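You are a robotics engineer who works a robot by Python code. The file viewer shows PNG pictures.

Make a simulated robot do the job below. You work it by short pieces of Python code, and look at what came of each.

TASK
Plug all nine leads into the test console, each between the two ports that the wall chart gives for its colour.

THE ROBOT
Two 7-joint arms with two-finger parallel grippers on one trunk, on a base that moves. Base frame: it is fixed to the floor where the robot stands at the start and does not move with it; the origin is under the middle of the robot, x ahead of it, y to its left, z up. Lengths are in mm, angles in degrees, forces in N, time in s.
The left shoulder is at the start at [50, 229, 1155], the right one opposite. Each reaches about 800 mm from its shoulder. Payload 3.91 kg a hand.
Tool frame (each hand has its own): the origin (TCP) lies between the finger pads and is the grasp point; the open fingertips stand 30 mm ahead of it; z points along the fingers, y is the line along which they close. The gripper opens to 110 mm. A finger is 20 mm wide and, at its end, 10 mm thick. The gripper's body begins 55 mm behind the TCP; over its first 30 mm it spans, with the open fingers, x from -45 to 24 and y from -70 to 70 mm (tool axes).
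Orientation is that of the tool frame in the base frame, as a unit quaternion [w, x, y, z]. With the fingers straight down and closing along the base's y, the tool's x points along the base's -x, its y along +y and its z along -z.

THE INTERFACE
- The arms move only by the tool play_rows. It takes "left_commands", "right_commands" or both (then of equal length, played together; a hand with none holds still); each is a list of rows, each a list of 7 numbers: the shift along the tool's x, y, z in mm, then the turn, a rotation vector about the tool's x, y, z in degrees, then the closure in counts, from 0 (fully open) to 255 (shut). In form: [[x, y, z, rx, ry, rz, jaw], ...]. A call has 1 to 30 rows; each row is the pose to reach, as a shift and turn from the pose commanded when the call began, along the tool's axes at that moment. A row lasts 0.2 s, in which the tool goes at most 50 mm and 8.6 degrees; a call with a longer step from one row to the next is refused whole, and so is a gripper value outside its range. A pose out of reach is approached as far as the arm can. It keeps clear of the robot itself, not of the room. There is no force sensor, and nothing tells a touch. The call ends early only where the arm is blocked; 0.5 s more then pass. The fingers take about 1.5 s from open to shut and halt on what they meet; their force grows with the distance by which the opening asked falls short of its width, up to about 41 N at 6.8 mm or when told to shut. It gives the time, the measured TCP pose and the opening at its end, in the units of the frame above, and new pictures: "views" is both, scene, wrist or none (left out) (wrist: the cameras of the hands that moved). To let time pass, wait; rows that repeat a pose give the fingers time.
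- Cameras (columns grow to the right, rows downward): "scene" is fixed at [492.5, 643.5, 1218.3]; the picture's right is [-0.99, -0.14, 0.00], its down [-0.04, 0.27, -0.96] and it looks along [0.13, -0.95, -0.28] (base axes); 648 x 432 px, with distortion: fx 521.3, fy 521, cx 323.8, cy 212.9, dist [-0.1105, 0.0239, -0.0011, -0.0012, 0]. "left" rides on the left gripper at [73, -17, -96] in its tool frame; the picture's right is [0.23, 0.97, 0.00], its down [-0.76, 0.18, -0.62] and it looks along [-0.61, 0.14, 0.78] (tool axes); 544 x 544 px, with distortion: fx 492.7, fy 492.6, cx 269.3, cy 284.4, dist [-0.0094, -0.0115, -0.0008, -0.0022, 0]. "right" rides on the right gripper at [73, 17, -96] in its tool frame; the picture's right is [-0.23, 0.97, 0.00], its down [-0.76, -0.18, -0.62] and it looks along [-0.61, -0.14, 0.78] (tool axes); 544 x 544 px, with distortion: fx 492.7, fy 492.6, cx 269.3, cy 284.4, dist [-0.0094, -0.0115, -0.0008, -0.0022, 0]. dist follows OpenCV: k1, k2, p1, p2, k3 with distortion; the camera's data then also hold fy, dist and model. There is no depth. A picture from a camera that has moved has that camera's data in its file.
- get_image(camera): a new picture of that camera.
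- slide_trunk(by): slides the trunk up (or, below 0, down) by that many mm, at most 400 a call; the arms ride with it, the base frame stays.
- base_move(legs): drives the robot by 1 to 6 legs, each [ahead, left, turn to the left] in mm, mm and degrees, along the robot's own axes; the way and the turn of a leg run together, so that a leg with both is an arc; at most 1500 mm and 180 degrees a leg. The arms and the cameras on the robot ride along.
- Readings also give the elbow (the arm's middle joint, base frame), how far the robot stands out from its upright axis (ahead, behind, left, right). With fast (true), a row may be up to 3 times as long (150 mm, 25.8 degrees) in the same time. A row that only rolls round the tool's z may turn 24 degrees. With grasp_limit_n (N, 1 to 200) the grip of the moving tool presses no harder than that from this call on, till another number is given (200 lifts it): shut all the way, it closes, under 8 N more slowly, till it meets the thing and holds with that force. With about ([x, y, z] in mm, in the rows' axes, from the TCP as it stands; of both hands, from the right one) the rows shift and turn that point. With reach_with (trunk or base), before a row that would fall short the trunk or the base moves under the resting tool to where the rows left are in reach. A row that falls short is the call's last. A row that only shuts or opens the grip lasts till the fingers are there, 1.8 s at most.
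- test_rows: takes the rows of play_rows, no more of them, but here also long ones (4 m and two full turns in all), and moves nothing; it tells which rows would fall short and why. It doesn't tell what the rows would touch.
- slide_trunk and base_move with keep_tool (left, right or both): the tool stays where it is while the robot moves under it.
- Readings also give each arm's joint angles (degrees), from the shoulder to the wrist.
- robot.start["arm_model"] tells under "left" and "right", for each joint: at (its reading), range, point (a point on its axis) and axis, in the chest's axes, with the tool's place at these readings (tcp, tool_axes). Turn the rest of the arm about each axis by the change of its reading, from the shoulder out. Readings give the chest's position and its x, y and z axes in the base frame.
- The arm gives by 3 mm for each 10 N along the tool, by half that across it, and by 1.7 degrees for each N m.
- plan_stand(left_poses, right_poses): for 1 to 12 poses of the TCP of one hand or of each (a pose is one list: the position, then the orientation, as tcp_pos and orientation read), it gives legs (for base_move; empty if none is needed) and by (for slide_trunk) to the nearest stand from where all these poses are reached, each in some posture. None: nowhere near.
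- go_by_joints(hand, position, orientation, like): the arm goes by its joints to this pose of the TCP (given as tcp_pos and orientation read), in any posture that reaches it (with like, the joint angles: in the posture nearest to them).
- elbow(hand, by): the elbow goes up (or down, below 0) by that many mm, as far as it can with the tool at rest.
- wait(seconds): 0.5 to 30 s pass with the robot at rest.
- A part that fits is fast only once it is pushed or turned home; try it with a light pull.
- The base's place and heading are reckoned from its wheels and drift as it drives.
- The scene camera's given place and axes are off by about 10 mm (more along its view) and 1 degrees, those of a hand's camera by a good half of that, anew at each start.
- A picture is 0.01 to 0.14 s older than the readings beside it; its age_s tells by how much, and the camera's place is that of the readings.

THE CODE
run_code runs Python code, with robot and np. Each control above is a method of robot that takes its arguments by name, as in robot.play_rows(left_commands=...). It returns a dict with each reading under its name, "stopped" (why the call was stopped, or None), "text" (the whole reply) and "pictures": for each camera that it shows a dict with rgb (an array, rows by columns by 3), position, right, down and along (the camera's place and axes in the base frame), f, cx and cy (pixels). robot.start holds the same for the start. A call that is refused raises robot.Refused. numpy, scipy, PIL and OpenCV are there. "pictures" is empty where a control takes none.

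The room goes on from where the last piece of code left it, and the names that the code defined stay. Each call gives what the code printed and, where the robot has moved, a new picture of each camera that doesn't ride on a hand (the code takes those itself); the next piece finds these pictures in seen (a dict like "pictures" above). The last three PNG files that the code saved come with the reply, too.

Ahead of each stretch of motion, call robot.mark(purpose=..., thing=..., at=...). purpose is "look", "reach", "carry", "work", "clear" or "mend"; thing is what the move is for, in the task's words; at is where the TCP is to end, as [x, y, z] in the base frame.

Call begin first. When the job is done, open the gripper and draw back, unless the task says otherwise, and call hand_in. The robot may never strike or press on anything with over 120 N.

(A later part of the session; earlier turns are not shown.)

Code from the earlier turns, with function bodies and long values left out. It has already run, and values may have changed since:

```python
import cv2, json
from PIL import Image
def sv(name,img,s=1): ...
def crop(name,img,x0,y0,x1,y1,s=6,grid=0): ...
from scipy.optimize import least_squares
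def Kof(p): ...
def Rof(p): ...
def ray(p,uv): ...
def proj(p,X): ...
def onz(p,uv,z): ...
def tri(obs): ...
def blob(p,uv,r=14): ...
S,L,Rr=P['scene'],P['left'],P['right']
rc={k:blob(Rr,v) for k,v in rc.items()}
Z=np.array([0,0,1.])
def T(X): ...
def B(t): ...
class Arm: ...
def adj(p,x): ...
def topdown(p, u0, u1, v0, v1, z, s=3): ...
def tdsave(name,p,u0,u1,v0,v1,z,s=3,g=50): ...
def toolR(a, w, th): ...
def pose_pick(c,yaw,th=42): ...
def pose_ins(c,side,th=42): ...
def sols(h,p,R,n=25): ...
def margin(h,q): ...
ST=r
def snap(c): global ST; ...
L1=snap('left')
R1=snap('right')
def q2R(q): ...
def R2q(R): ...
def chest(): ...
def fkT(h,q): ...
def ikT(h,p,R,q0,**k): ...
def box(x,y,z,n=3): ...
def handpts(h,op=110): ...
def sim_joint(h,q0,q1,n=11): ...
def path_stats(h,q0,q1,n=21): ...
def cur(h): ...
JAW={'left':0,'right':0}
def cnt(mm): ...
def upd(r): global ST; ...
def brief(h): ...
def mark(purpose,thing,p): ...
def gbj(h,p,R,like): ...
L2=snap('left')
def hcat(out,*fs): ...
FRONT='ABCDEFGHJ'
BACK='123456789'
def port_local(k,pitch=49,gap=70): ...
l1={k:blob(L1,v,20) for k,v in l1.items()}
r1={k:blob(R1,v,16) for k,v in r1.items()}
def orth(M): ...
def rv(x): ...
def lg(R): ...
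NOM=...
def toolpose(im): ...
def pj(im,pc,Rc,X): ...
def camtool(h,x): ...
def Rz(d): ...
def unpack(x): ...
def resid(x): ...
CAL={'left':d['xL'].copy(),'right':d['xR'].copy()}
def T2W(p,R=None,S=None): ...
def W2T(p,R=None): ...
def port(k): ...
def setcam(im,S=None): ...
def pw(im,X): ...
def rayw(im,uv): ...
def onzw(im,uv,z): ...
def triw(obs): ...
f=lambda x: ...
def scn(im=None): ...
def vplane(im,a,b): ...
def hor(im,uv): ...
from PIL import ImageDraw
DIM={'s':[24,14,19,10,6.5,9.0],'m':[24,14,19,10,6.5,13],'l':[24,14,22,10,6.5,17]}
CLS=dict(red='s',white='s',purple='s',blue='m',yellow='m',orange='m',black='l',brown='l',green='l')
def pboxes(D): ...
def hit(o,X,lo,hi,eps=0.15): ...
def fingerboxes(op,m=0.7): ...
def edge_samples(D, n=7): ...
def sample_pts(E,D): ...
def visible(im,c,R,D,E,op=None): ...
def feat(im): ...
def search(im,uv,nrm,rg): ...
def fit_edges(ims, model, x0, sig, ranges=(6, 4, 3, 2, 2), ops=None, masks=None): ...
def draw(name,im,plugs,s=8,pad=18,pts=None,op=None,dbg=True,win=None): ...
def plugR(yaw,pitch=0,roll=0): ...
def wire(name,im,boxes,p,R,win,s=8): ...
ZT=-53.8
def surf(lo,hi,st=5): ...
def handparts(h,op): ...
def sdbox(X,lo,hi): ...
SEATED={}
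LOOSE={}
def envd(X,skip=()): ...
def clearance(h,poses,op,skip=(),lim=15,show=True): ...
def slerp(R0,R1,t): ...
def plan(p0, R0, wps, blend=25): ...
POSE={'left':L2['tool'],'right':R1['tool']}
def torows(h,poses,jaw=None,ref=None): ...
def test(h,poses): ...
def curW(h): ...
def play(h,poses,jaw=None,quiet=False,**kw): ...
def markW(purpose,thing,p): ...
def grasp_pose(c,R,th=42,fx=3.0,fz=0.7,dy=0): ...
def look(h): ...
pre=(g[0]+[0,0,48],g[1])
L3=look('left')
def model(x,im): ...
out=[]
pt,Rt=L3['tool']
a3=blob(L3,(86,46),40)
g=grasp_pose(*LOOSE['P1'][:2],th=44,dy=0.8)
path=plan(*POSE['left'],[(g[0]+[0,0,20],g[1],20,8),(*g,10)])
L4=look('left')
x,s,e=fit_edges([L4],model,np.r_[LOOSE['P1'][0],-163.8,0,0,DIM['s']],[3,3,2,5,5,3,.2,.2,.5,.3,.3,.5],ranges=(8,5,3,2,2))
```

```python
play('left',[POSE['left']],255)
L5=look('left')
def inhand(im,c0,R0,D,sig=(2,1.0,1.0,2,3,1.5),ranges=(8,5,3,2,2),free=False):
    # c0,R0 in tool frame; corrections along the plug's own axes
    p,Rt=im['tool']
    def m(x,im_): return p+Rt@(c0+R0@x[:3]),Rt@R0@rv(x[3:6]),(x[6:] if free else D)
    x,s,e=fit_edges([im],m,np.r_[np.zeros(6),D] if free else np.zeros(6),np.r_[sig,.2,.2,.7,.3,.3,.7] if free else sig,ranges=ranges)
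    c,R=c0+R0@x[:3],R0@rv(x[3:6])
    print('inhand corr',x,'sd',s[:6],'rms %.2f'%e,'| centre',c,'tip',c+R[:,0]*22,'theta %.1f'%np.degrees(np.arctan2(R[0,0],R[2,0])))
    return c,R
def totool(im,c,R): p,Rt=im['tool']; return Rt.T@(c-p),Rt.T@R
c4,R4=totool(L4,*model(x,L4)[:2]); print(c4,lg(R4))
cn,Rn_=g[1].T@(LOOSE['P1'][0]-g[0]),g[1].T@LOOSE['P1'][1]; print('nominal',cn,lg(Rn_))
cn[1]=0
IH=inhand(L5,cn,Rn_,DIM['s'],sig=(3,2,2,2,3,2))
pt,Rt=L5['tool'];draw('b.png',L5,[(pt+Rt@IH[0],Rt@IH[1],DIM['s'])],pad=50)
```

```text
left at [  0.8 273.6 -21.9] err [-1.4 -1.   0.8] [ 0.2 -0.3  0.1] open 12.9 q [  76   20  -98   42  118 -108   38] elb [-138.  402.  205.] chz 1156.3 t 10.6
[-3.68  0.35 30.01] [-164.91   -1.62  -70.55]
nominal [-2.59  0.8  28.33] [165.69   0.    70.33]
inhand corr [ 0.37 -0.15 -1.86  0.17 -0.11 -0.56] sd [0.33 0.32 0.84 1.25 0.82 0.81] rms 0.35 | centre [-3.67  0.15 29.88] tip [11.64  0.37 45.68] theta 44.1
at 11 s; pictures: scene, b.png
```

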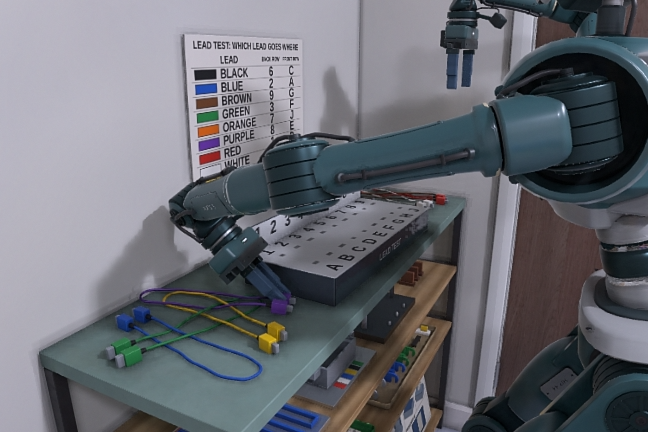

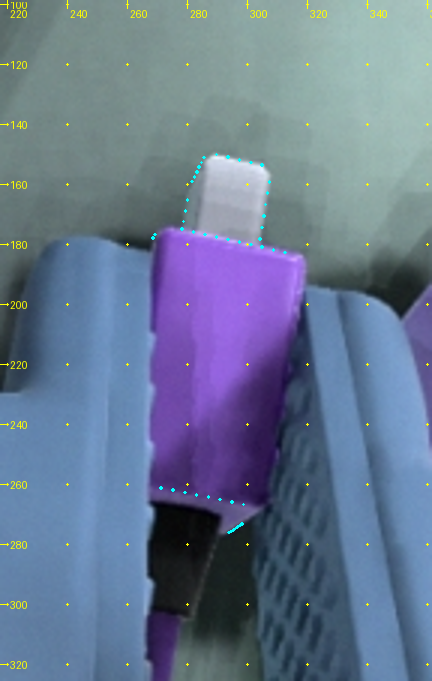

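```python
def ins_pose(k,ih,htip,side,du=0,dv=0):
    Rp=np.array([[0,0,-1.],[-side,0,0],[0,side,0]]).T
    Rt=Rp@ih[1].T; c=port(k)+[du,dv,htip+22]; return c-Rt@ih[0],Rt
IH=(cn*0.3+IH[0]*0.7,IH[1])
hov=ins_pose('E',IH,16,1)
p,R=POSE['left']
wps=[(p+[-4,0,45],R,18,20),(p+[-25,-30,115],slerp(R,hov[1],.18),35,50),(hov[0]+[0,45,60],slerp(R,hov[1],.93),35,35),(*hov,16)]
path=plan(p,R,wps);print(len(path))
LOOSE.pop('P1');clearance('left',path,13);test('left',path);
```

```text
21
clear {'tips-P2': (5.7, 0), 'body-plate': (10.4, 1)}
test: every row is in reach
at 11 s; pictures: scene
```

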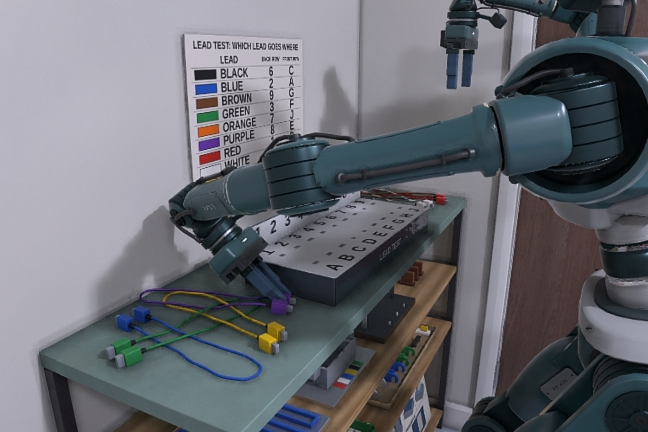

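```python
markW('carry','purple lead, first plug, to port E',hov[0])
play('left',path)
L6=look('left'); sv('a.png',L6['rgb'],2)
crop('b.png',scn()['rgb'],80,130,440,400,3)
```

```text
left at [-36.1  21.1  55.7] err [-1.  -1.7 -1.1] [ 0.1 -0.4  0. ] open 13.1 q [ 71  26 -83  98  91 -50 -25] elb [-151.  429.  194.] chz 1156.3 t 15.3
at 15 s; pictures: scene, a.png, b.png
```

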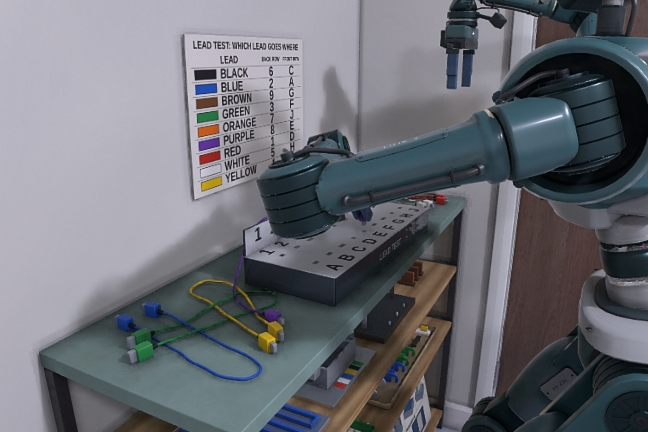

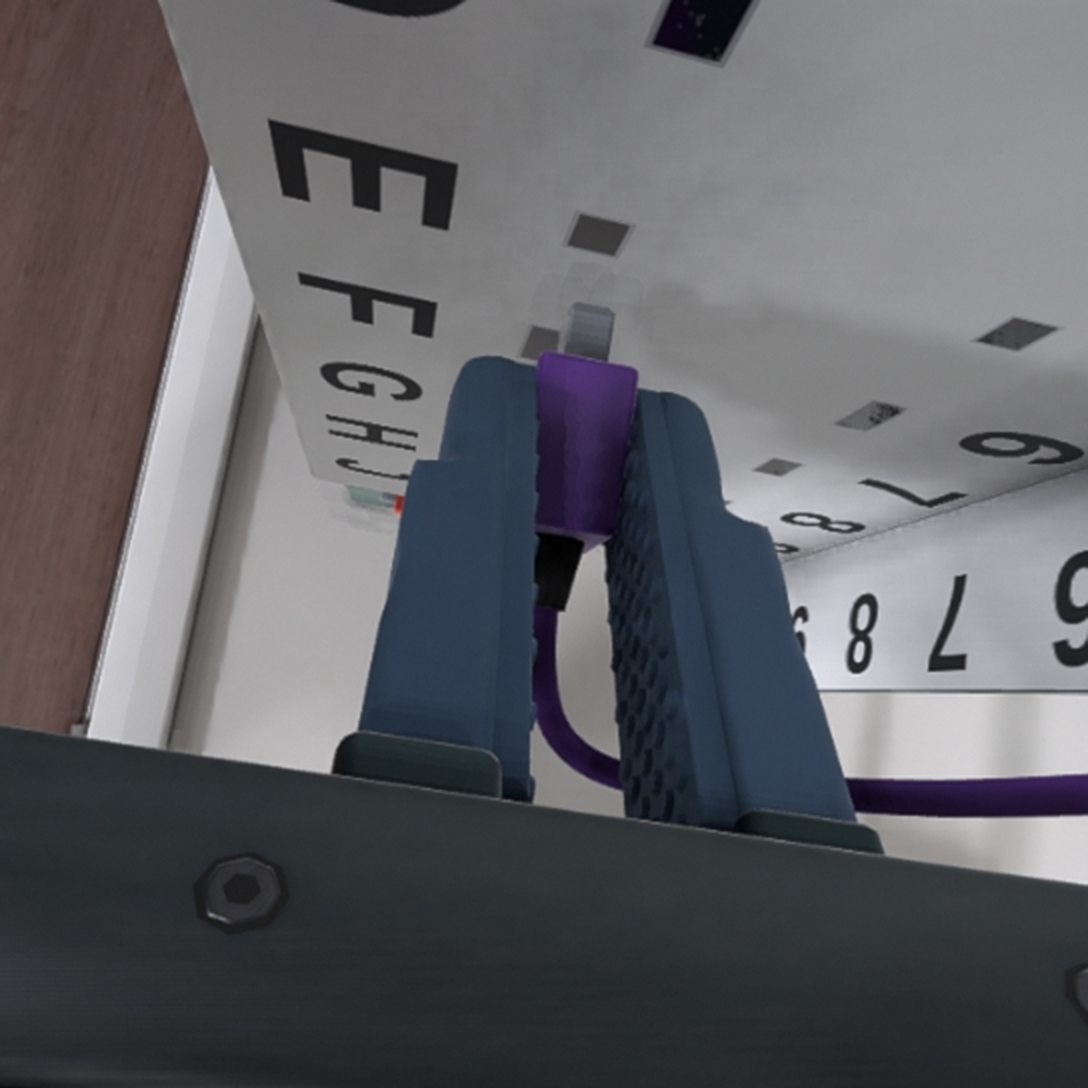

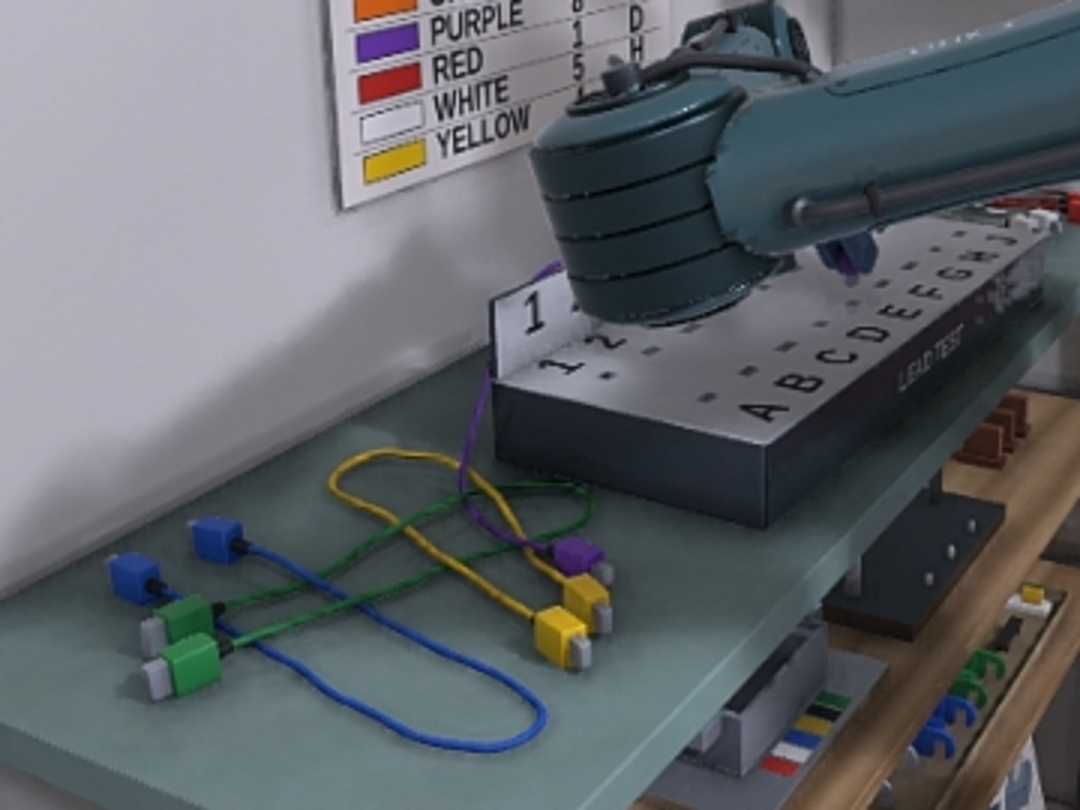

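```python
def rect(im,O,e1,e2,n1,n2,res):
    # rows along e1, columns along e2
    a,b=np.meshgrid((np.arange(n1)-(n1-1)/2)*res,(np.arange(n2)-(n2-1)/2)*res,indexing='ij')
    X=np.array(O,float)+a[...,None]*np.array(e1,float)+b[...,None]*np.array(e2,float); X=X.reshape(-1,3)
    c=(X-im['pc'])@im['Rc']; uv=pw(im,X); H,W=im['rgb'].shape[:2]
    ok=(c[:,2]>10)&(np.abs(c[:,:2]/c[:,2:]).max(1)<0.9)&((uv>0)&(uv<[W-1,H-1])).all(1)
    if 'tool' in im:
        p,Rt=im['tool'];Xt=(X-p)@Rt;ot=(im['pc']-p)@Rt
        for lo,hi in fingerboxes(im['st'][im['cam']+'_opening'],1.2): ok&=~hit(ot,Xt,lo,hi)
    uv[~ok]=-10
    return cv2.remap(im['rgb'],uv[:,0].reshape(n1,n2).astype(np.float32),uv[:,1].reshape(n1,n2).astype(np.float32),cv2.INTER_CUBIC),ok.reshape(n1,n2)
def tdw(name,im,u0,u1,v0,v1,z,s=3,g=50):
    I=Image.fromarray(rect(im,((u0+u1)/2,(v0+v1)/2,z),(-1,0,0),(0,-1,0),int((u1-u0)*s),int((v1-v0)*s),1/s)[0]); dd=ImageDraw.Draw(I)
    for v in range(int(np.ceil(v0/g))*g,int(v1),g):
        X=(v1-v)*s; dd.text((X+2,2),str(v),fill=(255,255,0))
        for u in range(int(np.ceil(u0/g))*g,int(u1),g):
            Y=(u1-u)*s; dd.line([X-2,Y,X+2,Y],fill=(255,255,0)); dd.line([X,Y-2,X,Y+2],fill=(255,255,0))
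    for u in range(int(np.ceil(u0/g))*g,int(u1),g): dd.text((2,(u1-u)*s-5),str(u),fill=(255,255,0))
    I.save(name)
tdw('a.png',L1,-100,100,-240,240,0,3,20);tdw('b.png',L6,-100,100,-240,80,0,4,20)
# port sizes
for im,ks in((L1,'ABCDEF123456'),(L3,'A'),(L6,'E')):
    for k in ks:
        pc=port(k) if im is L1 else onzw(im,a3 if k=='A' else (299,117),0)
        a,ok=rect(im,pc,(-1,0,0),(0,-1,0),160,280,0.1); g=a.astype(float).mean(2)**1.0
        def width(pr):
            bg=(pr[:8].mean()+pr[-8:].mean())/2;fg=pr[len(pr)//2-15:len(pr)//2+15].mean(); return ((bg-pr)/(bg-fg)).sum()*0.1
        print(k,round(width(g[:,115:165].mean(1)),2),round(width(g[60:100].mean(0)),2),end=' | ')
```

```text
A 8.2 14.54 | B 8.05 14.39 | C 7.91 18.32 | D 8.08 10.66 | E 8.03 10.88 | F 8.0 18.36 | 1 7.94 3.09 | 2 8.16 14.59 | 3 7.77 18.2 | 4 8.08 14.14 | 5 8.13 10.96 | 6 7.97 18.58 | A 8.18 14.4 | E 8.32 10.43 |
at 15 s; pictures: a.png, b.png
```

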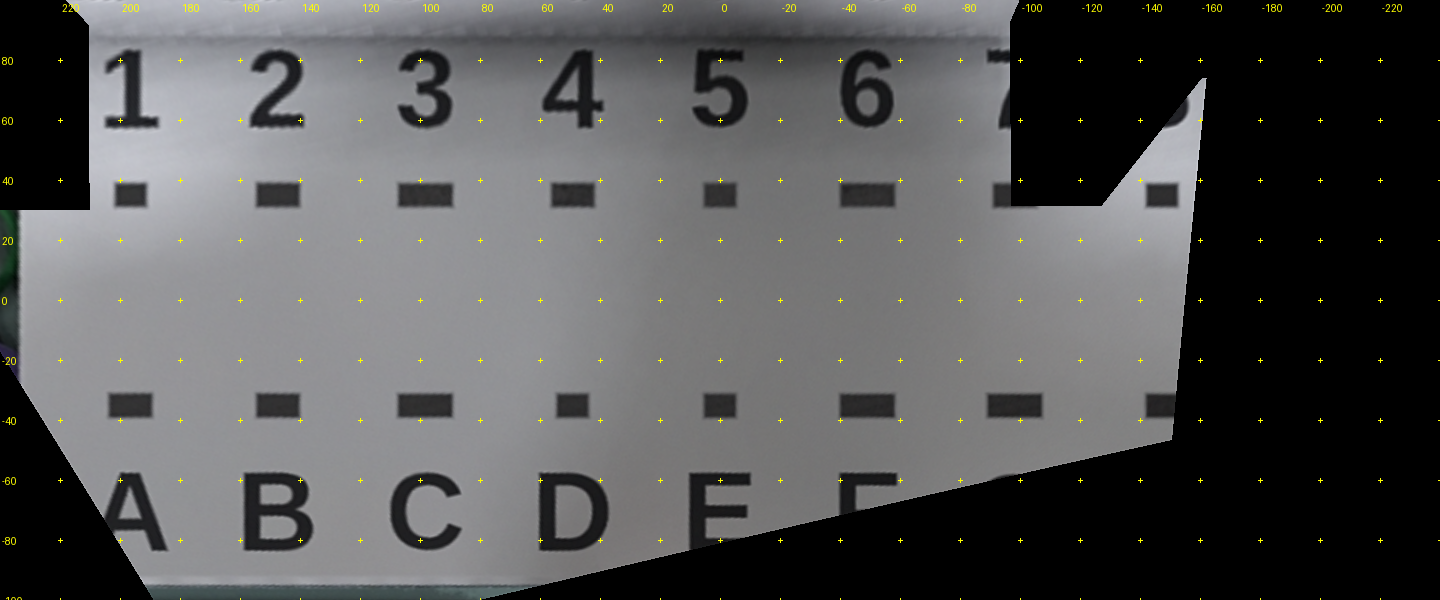

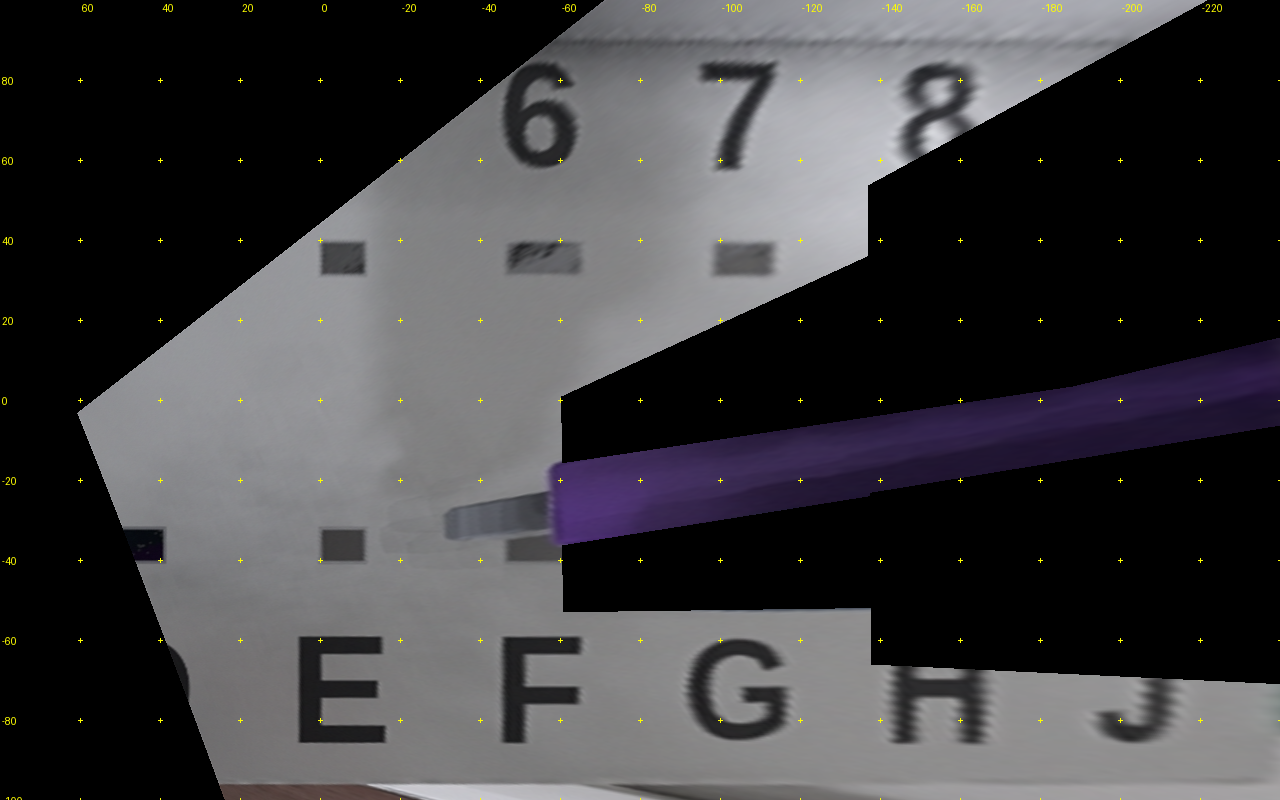

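```python
CHART=dict(black='6C',blue='2A',brown='9G',green='3F',orange='7J',purple='8E',red='1D',white='5H',yellow='4B')
PCLS={k:CLS[c] for c,v in CHART.items() for k in v}; PW={'s':10.6,'m':14.4,'l':18.3}
def setpose(im,p,R):
    im['tool']=(p,R); t,Rc=camtool(im['cam'],CAL[im['cam']]); im['pc']=p+R@t; im['Rc']=R@Rc
def pnp(im,X,uv,sd,prior,sig=(1.5,1.5,1.5,.25,.25,.25)):
    t,Rc=camtool(im['cam'],CAL[im['cam']]);p0,R0=prior
    def f(x):
        p=p0+x[:3];R=rv(x[3:])@R0; e=((pj(im,p+R@t,R@Rc,X)-uv)/np.array(sd)[:,None]).ravel()
        return np.r_[np.sign(e)*np.sqrt(4*np.log1p(e*e/4)+1e-12),x/np.array(sig)]
    x=least_squares(lambda x:np.r_[((pj(im,p0+x[:3]+rv(x[3:])@R0@t,rv(x[3:])@R0@Rc,X)-uv)/np.array(sd)[:,None]).ravel(),x/np.array(sig)],np.zeros(6),loss='soft_l1').x
    r=least_squares(f,x); setpose(im,p0+r.x[:3],rv(r.x[3:])@R0)
    return r.x,np.sqrt(np.diag(np.linalg.inv(r.jac.T@r.jac))),pw(im,X)-uv
for im,pp in((L1,l1),(Rr,rc),(R1,r1)):
    x,s,e=pnp(im,np.array([port(k) for k in pp]),np.array(list(pp.values())),[.1]*len(pp),im['tool'],sig=(.7,.7,.7,.1,.1,.1));print(x,np.abs(e).max())
RES=0.25;TPL={}
def gray(a): return a.astype(np.float32).mean(2)
for k in FRONT+BACK:
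    c=port(k)+[-35 if k in FRONT else 35,0,0]
    for im in(L1,R1,Rr):
        a,ok=rect(im,c,(-1,0,0),(0,-1,0),124,128,RES)
        if ok.all():
            g=gray(a);bg=cv2.GaussianBlur(cv2.dilate(cv2.GaussianBlur(g,(0,0),2),np.ones((31,31),np.uint8)),(0,0),8);TPL['g'+k]=(c,g/bg);break
    else: print('no',k)
    a,b=np.meshgrid((np.arange(56)-27.5)*RES,(np.arange(int((PW[PCLS[k]]+6)/RES/2)*2)-int((PW[PCLS[k]]+6)/RES/2)+.5)*RES,indexing='ij')
    TPL['p'+k]=(port(k),(1-.7*np.clip((4.05-abs(a))/.5+.5,0,1)*np.clip((PW[PCLS[k]]/2-abs(b))/.5+.5,0,1)).astype(np.float32))
def match(im,srch):
    out=[]
    for n,(c,t) in TPL.items():
        if n[0]=='p' and n[1] in SEATED: continue
        cc=(c-im['pc'])@im['Rc']
        if cc[2]<20 or np.abs(cc[:2]/cc[2]).max()>0.62: continue
        el=im['pc'][2]/np.linalg.norm(c-im['pc'])
        if el<0.13: continue
        m=int(srch/RES); a,ok=rect(im,c,(-1,0,0),(0,-1,0),t.shape[0]+2*m,t.shape[1]+2*m,RES)
        okc=ok[m:-m,m:-m]
        if okc.mean()<0.85: continue
        g=gray(a)
        if not ok.all(): g=cv2.inpaint(g,(~ok).astype(np.uint8),2,cv2.INPAINT_TELEA) if False else np.where(ok,g,np.percentile(g[ok],75)).astype(np.float32)
        cr=cv2.matchTemplate(g,t,cv2.TM_CCOEFF_NORMED); i,j=np.unravel_index(cr.argmax(),cr.shape)
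        if cr[i,j]<0.8 or min(i,j)==0 or i==cr.shape[0]-1 or j==cr.shape[1]-1: continue
        di=.5*(cr[i-1,j]-cr[i+1,j])/(cr[i-1,j]-2*cr[i,j]+cr[i+1,j]);dj=.5*(cr[i,j-1]-cr[i,j+1])/(cr[i,j-1]-2*cr[i,j]+cr[i,j+1])
        X=c-np.array([i+di-m,j+dj-m,0])*RES; dist=np.linalg.norm(c-im['pc'])
        out.append((n,c,pw(im,X)[0],(0.15+30/dist)*(1+(1-cr[i,j])*12)*(1 if okc.all() else 2),cr[i,j]))
    return out
def locate(im,sig=(2,2,2,.25,.25,.25),srch=(9,3,2),verbose=True):
    prior=im.setdefault('tool0',im['tool']); x=np.zeros(6)
    for s_ in srch:
        m=match(im,s_)
        if not m: print('no console features'); return None
        x,s,e=pnp(im,np.array([a[1] for a in m]),np.array([a[2] for a in m]),[a[3] for a in m],prior,sig)
    im['m']=m
    if verbose: print('locate',x,'sd',s,' '.join('%s:%.1f'%(a[0],np.linalg.norm(r)) for a,r in zip(m,e)))
    return x
locate(L6)
locate(L6,sig=(5,5,5,2,2,2))
ih=inhand(L6,*IH,DIM['s'],ranges=(4,3,2,2))
pt,Rt=L6['tool'];print('tip W',pt+Rt@(IH[0]+22*IH[1][:,0])-port('E'),pt+Rt@(ih[0]+22*ih[1][:,0])-port('E'))
draw('b.png',L6,[(pt+Rt@ih[0],Rt@ih[1],DIM['s'])],pad=30,pts=pw(L6,port('E')+np.array([[a*4.05,b*5.3,0] for a in(-1,1) for b in(-1,1)])))
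```

```text
[ 0.01  0.11  0.05 -0.01 -0.04  0.02] 0.1571597970709604
[ 0.35 -0.06  0.32  0.04  0.01 -0.01] 0.12434654091288166
[-0.16  0.04 -0.58 -0.03 -0.    0.01] 0.11158092108937012
no A
locate [ 1.68  2.74 -1.47 -0.11  0.08  0.04] sd [0.15 0.26 0.19 0.09 0.08 0.08] gE:0.4 pE:0.6 gF:0.2 gG:0.2 p5:0.3 g6:0.5 p6:0.5 g7:0.6 p7:0.4
locate [ 1.7   2.79 -1.5  -0.13  0.09  0.04] sd [0.16 0.27 0.2  0.1  0.08 0.08] gE:0.5 pE:0.5 gF:0.2 gG:0.2 p5:0.2 g6:0.6 p6:0.5 g7:0.5 p7:0.4
inhand corr [ 0.1   0.23 -0.81  0.31 -0.14 -0.57] sd [0.28 0.29 0.74 1.16 0.89 0.75] rms 0.38 | centre [-3.85 -0.12 30.05] tip [11.49  0.31 45.81] theta 44.2
tip W [ 0.42  1.44 13.44] [ 0.41  0.69 13.34]
at 15 s; pictures: b.png
```

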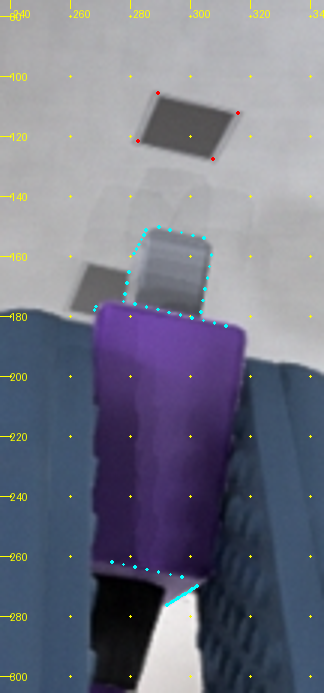

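```python
IH=((IH[0]+ih[0]*2)/3,slerp(IH[1],ih[1],.5))
POSE['left']=L6['tool']
tg=ins_pose('E',IH,2.0,1)
markW('work','purple lead, first plug, into port E',ins_pose('E',IH,-10,1)[0])
play('left',plan(*POSE['left'],[(*tg,6)]))
L7=look('left');locate(L7)
ih=inhand(L7,*IH,DIM['s'],ranges=(4,3,2,2))
def tipW(im,ih,k): pt,Rt=im['tool']; return pt+Rt@(ih[0]+22*ih[1][:,0])-port(k)
def portpts(im,k): return pw(im,port(k)+np.array([[a*4.05,b*PW[PCLS[k]]/2,0] for a in(-1,1) for b in(-1,1)]))
print(tipW(L7,IH,'E'),tipW(L7,ih,'E'))
pt,Rt=L7['tool'];draw('b.png',L7,[(pt+Rt@ih[0],Rt@ih[1],DIM['s'])],s=12,pts=portpts(L7,'E'),win=(260,125,330,195))
```

```text
left at [-35.5  21.1  44.9] err [-0.6 -2.3  2.1] [ 0.4 -0.1  0. ] open 13.1 q [ 70  26 -83  97  91 -50 -26] elb [-154.  426.  189.] chz 1156.3 t 16.2
locate [ 1.41  2.75 -0.94 -0.12  0.05 -0.1 ] sd [0.11 0.21 0.15 0.09 0.08 0.06] pD:0.2 gE:0.4 pE:0.2 gF:0.2 p5:0.5 g6:0.4 g7:0.3
inhand corr [ 0.22 -0.06 -0.42 -0.11 -0.89 -0.04] sd [0.3  0.3  0.73 1.65 1.04 0.79] rms 0.30 | centre [-3.83  0.02 30.29] tip [11.74  0.36 45.83] theta 45.1
[0.44 0.63 2.87] [0.52 0.55 2.65]
at 16 s; pictures: scene, b.png
```

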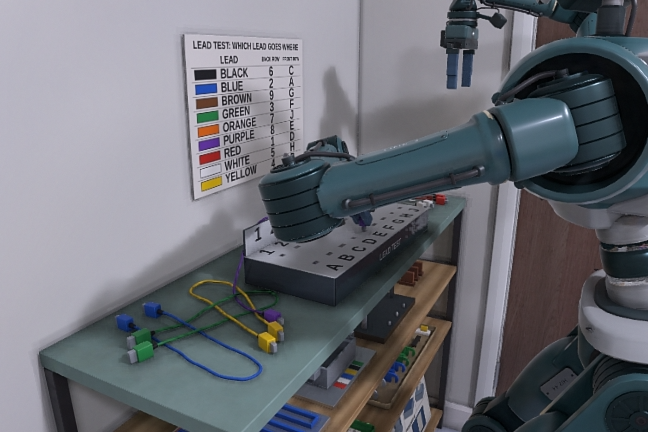

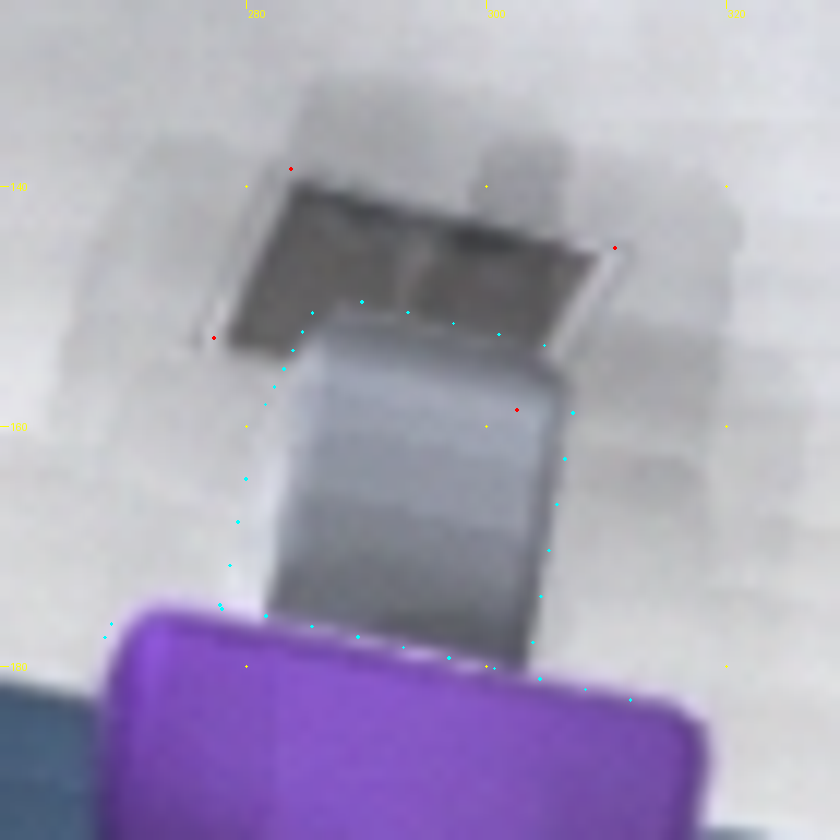

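```python
IH=((IH[0]+ih[0])/2,slerp(IH[1],ih[1],.3))
POSE['left']=L7['tool']
play('left',plan(*POSE['left'],[(*ins_pose('E',IH,1.0,1),3,0),(*ins_pose('E',IH,-4.5,1),3)]))
def check(h,k,D,IH,name='b.png',**kw):
    im=look(h);locate(im,**kw); pt,Rt=im['tool']
    ih=inhand(im,*IH,D,ranges=(4,3,2,2))
    print('tip (held pose)',tipW(im,IH,k),'(refit)',tipW(im,ih,k),'cmd',POSE[h][0]+POSE[h][1]@(IH[0]+22*IH[1][:,0])-port(k))
    draw(name,im,[(pt+Rt@ih[0],Rt@ih[1],D)],pts=portpts(im,k),pad=25)
    return im,ih
L8,ih=check('left','E',DIM['s'],IH)
```

```text
left at [-35.9  19.6  39.2] err [-1.  -4.1  2.9] [-0.4 -0.1 -0.1] open 12.5 q [ 69  26 -83  97  91 -49 -27] elb [-157.  430.  181.] chz 1156.3 t 17.1
locate [ 0.79  3.18 -1.17 -0.15  0.08 -0.02] sd [0.11 0.25 0.16 0.1  0.09 0.07] pD:0.3 gE:0.4 gF:0.1 p5:0.6 g6:0.3 g7:0.2
inhand corr [ 0.16 -0.1  -0.35 -0.7  -0.95 -0.08] sd [0.3  0.31 0.72 1.29 1.17 0.8 ] rms 0.32 | centre [-3.9   0.08 30.42] tip [11.76  0.44 45.87] theta 45.4
tip (held pose) [ 0.11 -0.95 -2.77] (refit) [ 0.24 -0.94 -2.92] cmd [-0.   0.  -4.5]
at 17 s; pictures: scene, b.png
```

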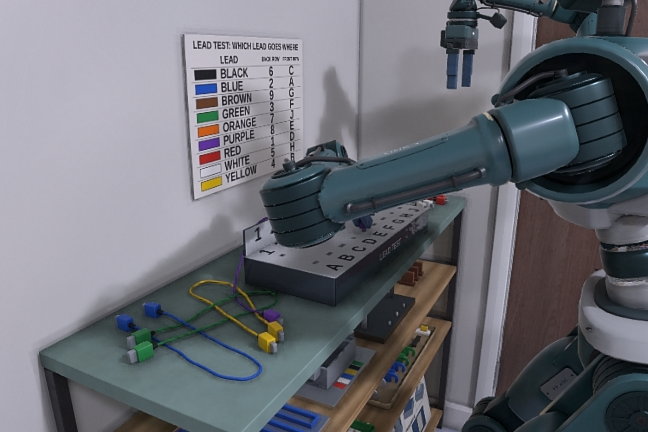

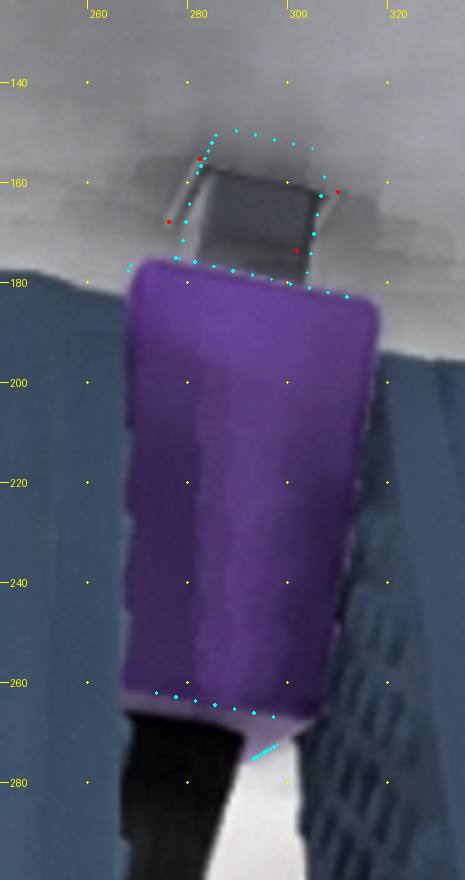

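```python
p,R=POSE['left']
play('left',plan(p,R,[(p+[0,0,-9],R,3)]))
L9,ih=check('left','E',DIM['s'],IH)
```

```text
left at [-35.6  20.1  33.2] err [-0.7 -3.7  5.9] [-0.8  0.   0.1] open 12.5 q [ 68  26 -83  96  91 -48 -28] elb [-157.  428.  178.] chz 1156.3 t 18.1
locate [ 1.44  2.83 -0.98 -0.19  0.07 -0.11] sd [0.1  0.26 0.14 0.11 0.09 0.08] gD:0.8 pD:0.5 gE:0.2 gF:0.3 p5:0.6 g6:0.4 g7:0.4
inhand corr [-0.08  0.28 -0.34 -0.26  0.06  0.86] sd [0.39 0.51 0.78 1.82 1.44 1.09] rms 0.17 | centre [-4.05 -0.3  30.24] tip [11.34 -0.3  45.97] theta 44.4
tip (held pose) [ 0.06 -0.99 -8.4 ] (refit) [-0.55 -1.35 -8.31] cmd [ -0.    0.  -13.5]
at 18 s; pictures: scene, b.png
```

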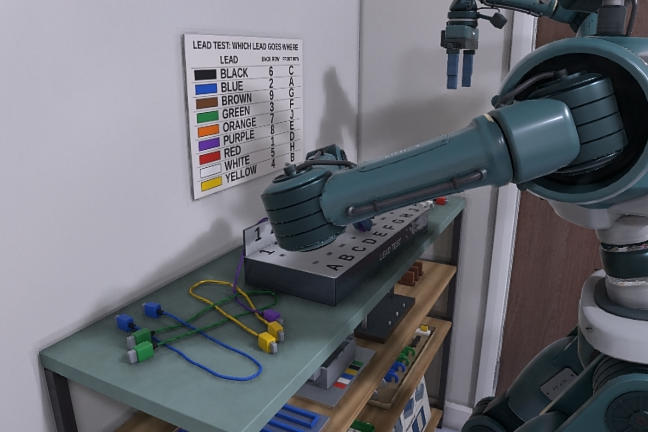

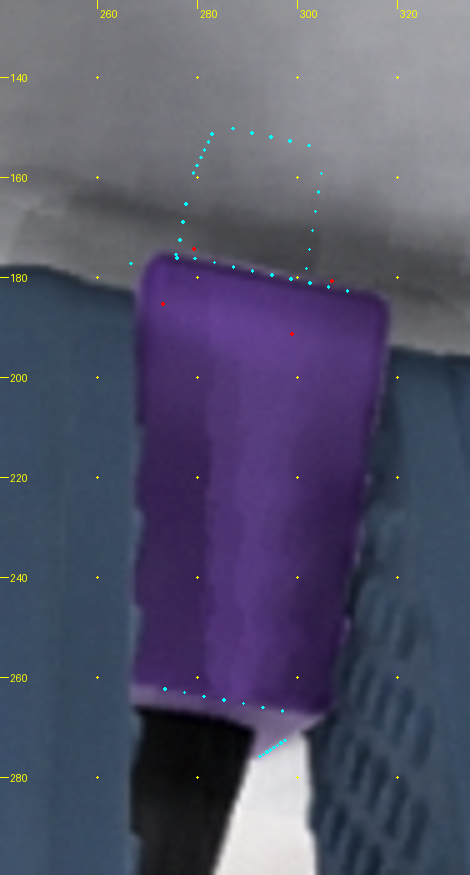

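```python
p,R=POSE['left']
play('left',plan(p,R,[(p+[0,0,-4],R,3)]))
L10,ih=check('left','E',DIM['s'],IH)
```

```text
left at [-36.5  20.4  32.7] err [-1.6 -3.3  9.4] [-1.  -0.1 -0.1] open 12.5 q [ 68  26 -83  96  90 -48 -29] elb [-161.  428.  178.] chz 1155.7 t 18.6
locate [ 1.35  2.57 -1.5  -0.18  0.09  0.03] sd [0.1  0.3  0.15 0.12 0.11 0.08] gD:0.8 pD:0.5 gE:0.1 gF:0.4 p5:1.1 g6:0.4 g7:0.2
inhand corr [-0.15  0.38 -0.4  -0.29  0.48  0.85] sd [0.4  0.5  0.79 1.84 1.45 1.11] rms 0.17 | centre [-4.14 -0.4  30.24] tip [11.13 -0.39 46.07] theta 44.0
tip (held pose) [  0.02  -1.05 -10.  ] (refit) [-0.68 -1.63 -9.84] cmd [ -0.    0.  -17.5]
at 19 s; pictures: scene, b.png
```

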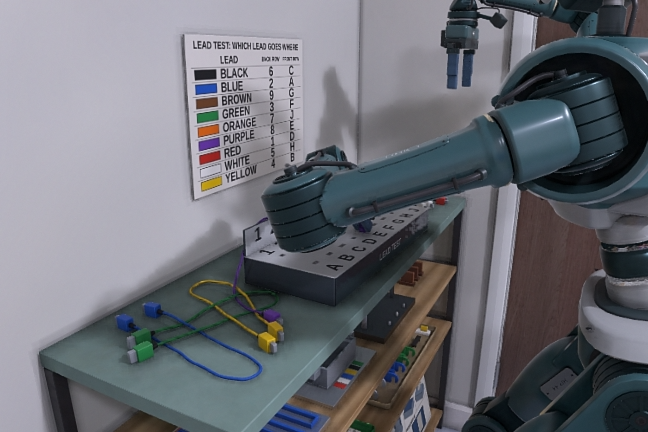

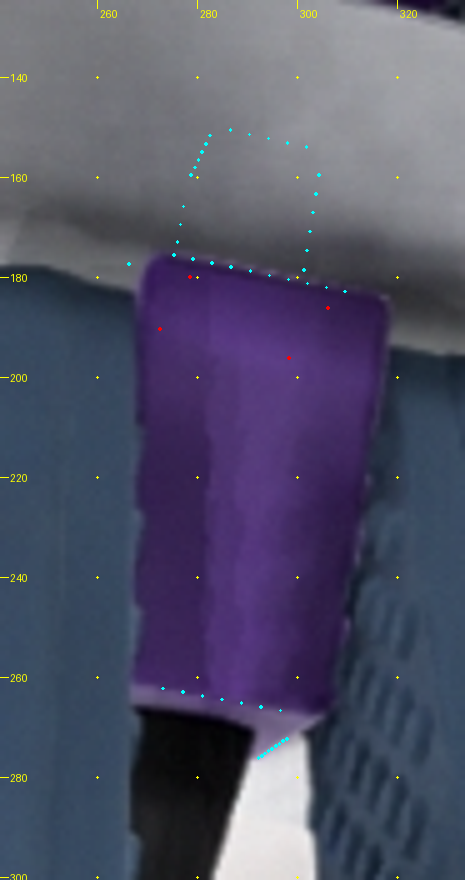

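```python
p,R=POSE['left']
play('left',plan(p,R,[(p+[0,0,9.5],R,5)]))
L11,ih=check('left','E',DIM['s'],IH)
```

```text
left at [-36.4  20.   32.9] err [-1.5 -3.7  0.1] [-0.3 -0.   0.1] open 12.5 q [ 68  26 -83  96  90 -48 -28] elb [-158.  428.  176.] chz 1154.5 t 19.2
locate [ 1.37  2.72 -1.79 -0.12  0.14 -0.02] sd [0.1  0.29 0.15 0.13 0.11 0.1 ] gD:0.9 pD:0.5 gE:0.2 gF:0.4 p5:0.8 g6:0.6 g7:0.7
inhand corr [-0.14  0.35 -0.38 -0.29  0.44  0.85] sd [0.4  0.5  0.79 1.84 1.45 1.11] rms 0.17 | centre [-4.12 -0.37 30.23] tip [11.16 -0.37 46.05] theta 44.0
tip (held pose) [  0.01  -0.91 -10.02] (refit) [-0.68 -1.45 -9.87] cmd [-0.  0. -8.]
at 19 s; pictures: scene, b.png
```

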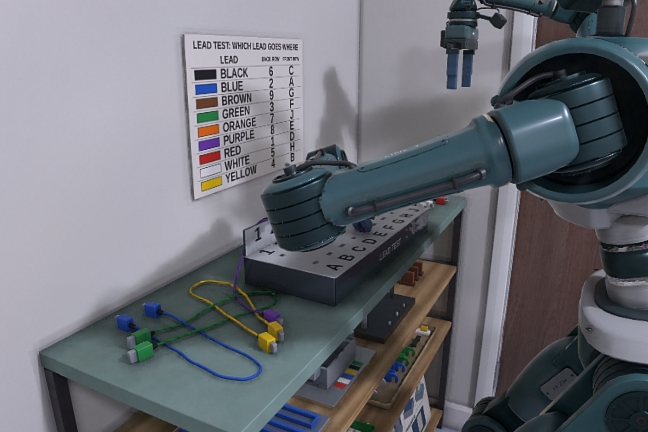

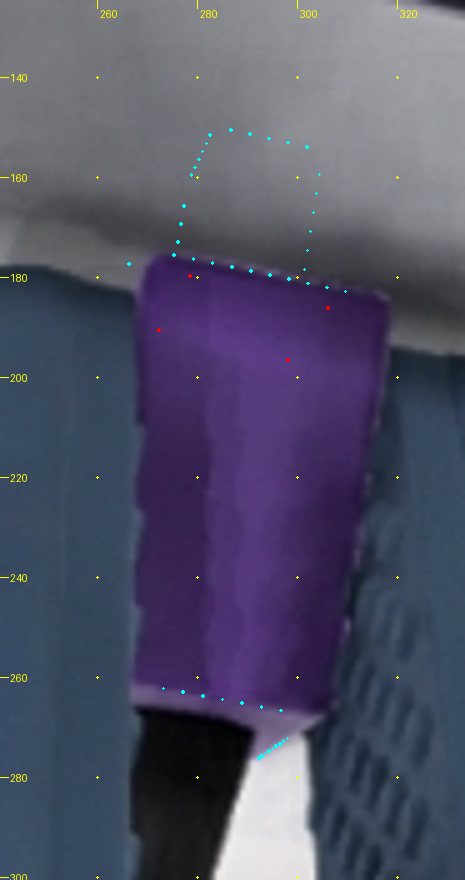

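```python
SEATED['E']='purple'
p,R=POSE['left']; p1=p+[0,-0.5,-2]
markW('clear','purple lead, first plug',p1-R[:,2]*45)
play('left',[(p1,R),(p1,R)],cnt(26),quiet=True)
Rv=toolR(plugR(172)[:,0],Z,80); via=(np.array([-70,335,135.]),Rv)
back=p1-R[:,2]*42+[0,0,4]
path=plan(p1,R,[(back,R,16,18),(back+[-25,70,75],slerp(R,Rv,.25),40,50),(*via,40)])
clearance('left',path,26,skip=('E',));test('left',path)
play('left',path[:3],quiet=True)
markW('reach','next plug in the left pile',via[0])
play('left',path[3:],[cnt(26)]*2+[cnt(60)]*(len(path)-5))
L12=look('left');sv('a.png',L12['rgb'],2)
crop('b.png',scn()['rgb'],80,130,440,400,3)
```

```text
clear {'tips-console': (13.5, 0)}
test: every row is in reach
left at [-72.5 333.2 136. ] err [-2.5 -1.8  1. ] [ 0.  -0.   0.2] open 59.6 q [  96   55  -90  108  102 -101   46] elb [-237.  554.  299.] chz 1152.4 t 23.9
at 24 s; pictures: scene, a.png, b.png
```

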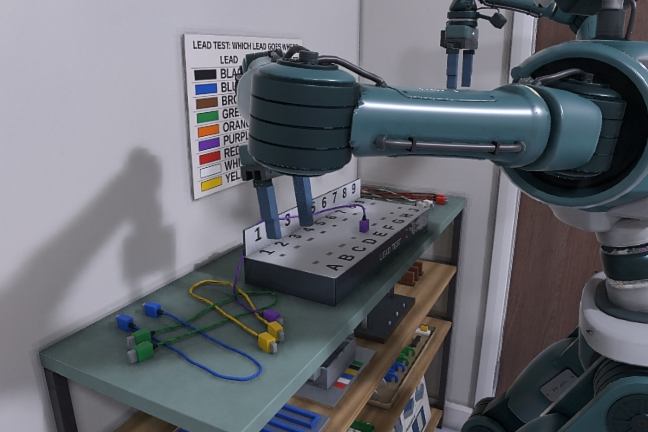

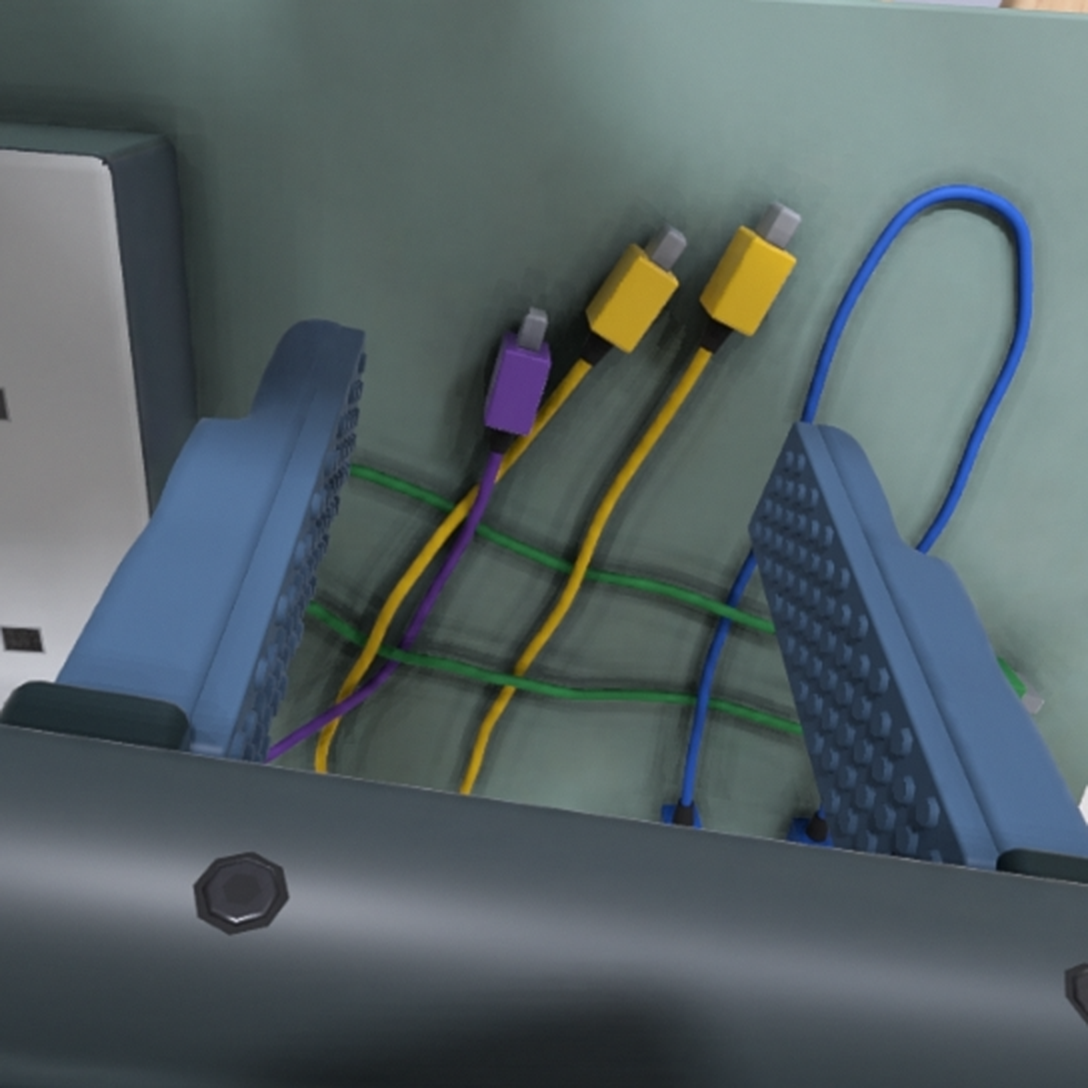

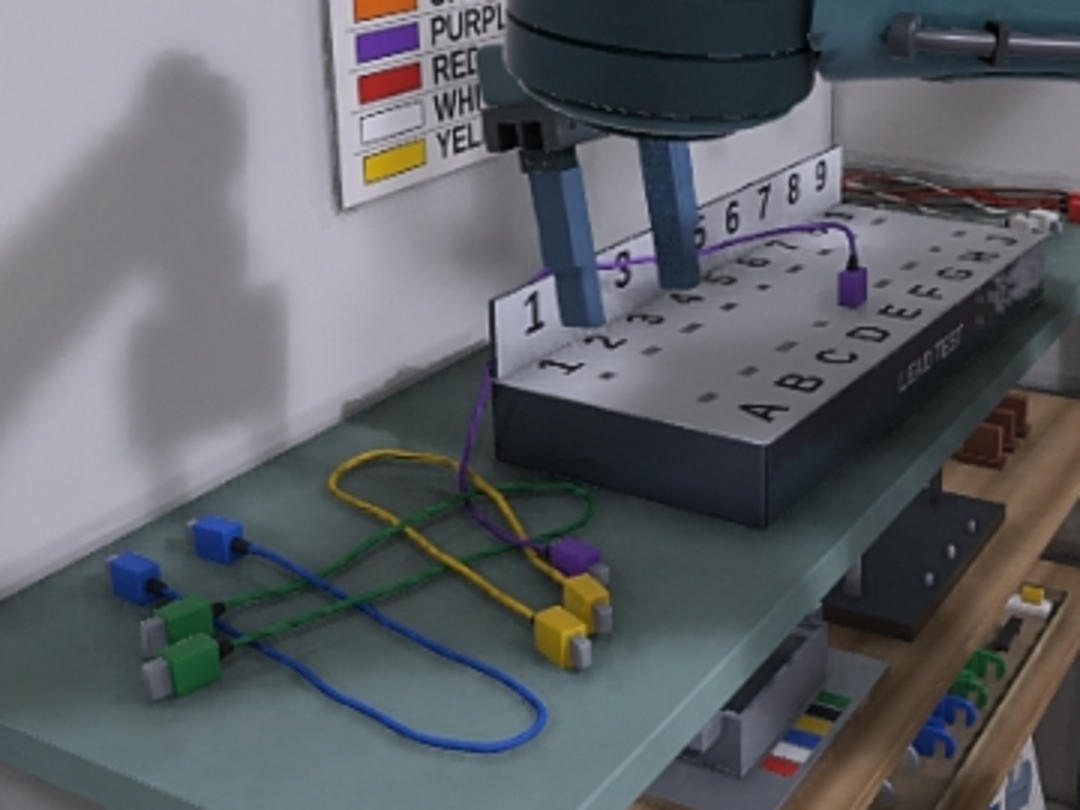

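```python
locate(L12)
tdw('a.png',L12,-120,160,220,540,ZT+5,3,20)
def init_plug(im,uvf,uvr,z=ZT+19,D=DIM['s']):
    f=onzw(im,uvf,z);r=onzw(im,uvr,z);dd=f-r
    print('init len %.1f'%np.linalg.norm(dd)); return np.r_[(f+r)[:2]/2,(z+ZT)/2],np.degrees(np.arctan2(dd[1],dd[0]))
def fitplug(ims,c,R,D,sig=(3,3,1.0,6,4,5),ranges=(6,4,3,2,2),show=True):
    # corrections: world shift, then yaw (world), pitch and roll (plug axes)
    def m(x,im): return c+x[:3],Rz(x[3])@R@rv([0,x[4],0])@rv([x[5],0,0]),D
    x,s,e=fit_edges(ims,m,np.zeros(6),sig,ranges=ranges); c2,R2,_=m(x,None)
    if show: print('plug',c2,'yaw %.1f nose-down %.1f y-axis tilt %.1f'%(np.degrees(np.arctan2(R2[1,0],R2[0,0])),-np.degrees(np.arcsin(R2[2,0])),np.degrees(np.arcsin(R2[2,1]))),'sd',s,'rms %.2f'%e)
    return c2,R2,D
c,y=init_plug(L12,(262,178),(253,216));LOOSE['P2']=fitplug([L12],c,plugR(y),DIM['s'],sig=(3,3,3,6,10,10))
c,y=init_plug(L12,(330,136),(305,167));LOOSE['Y1']=fitplug([L12],c,plugR(y),DIM['m'])
c,y=init_plug(L12,(388,125),(366,162));LOOSE['Y2']=fitplug([L12],c,plugR(y),DIM['m'])
draw('b.png',L12,[LOOSE[k] for k in('P2','Y1','Y2')])
```

```text
no console features
init len 23.4
plug [-36.01 331.26 -44.14] yaw 169.0 nose-down 1.9 y-axis tilt 0.5 sd [0.53 0.11 1.67 0.52 1.39 0.67] rms 0.31
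init len 21.5
plug [-63.79 361.82 -44.54] yaw 151.6 nose-down 0.1 y-axis tilt -0.6 sd [0.2  0.16 0.88 0.48 0.97 0.49] rms 0.18
init len 22.6
plug [-71.24 394.33 -44.84] yaw 158.8 nose-down -0.3 y-axis tilt -0.8 sd [0.17 0.24 0.87 0.57 0.89 0.53] rms 0.20
at 24 s; pictures: a.png, b.png
```

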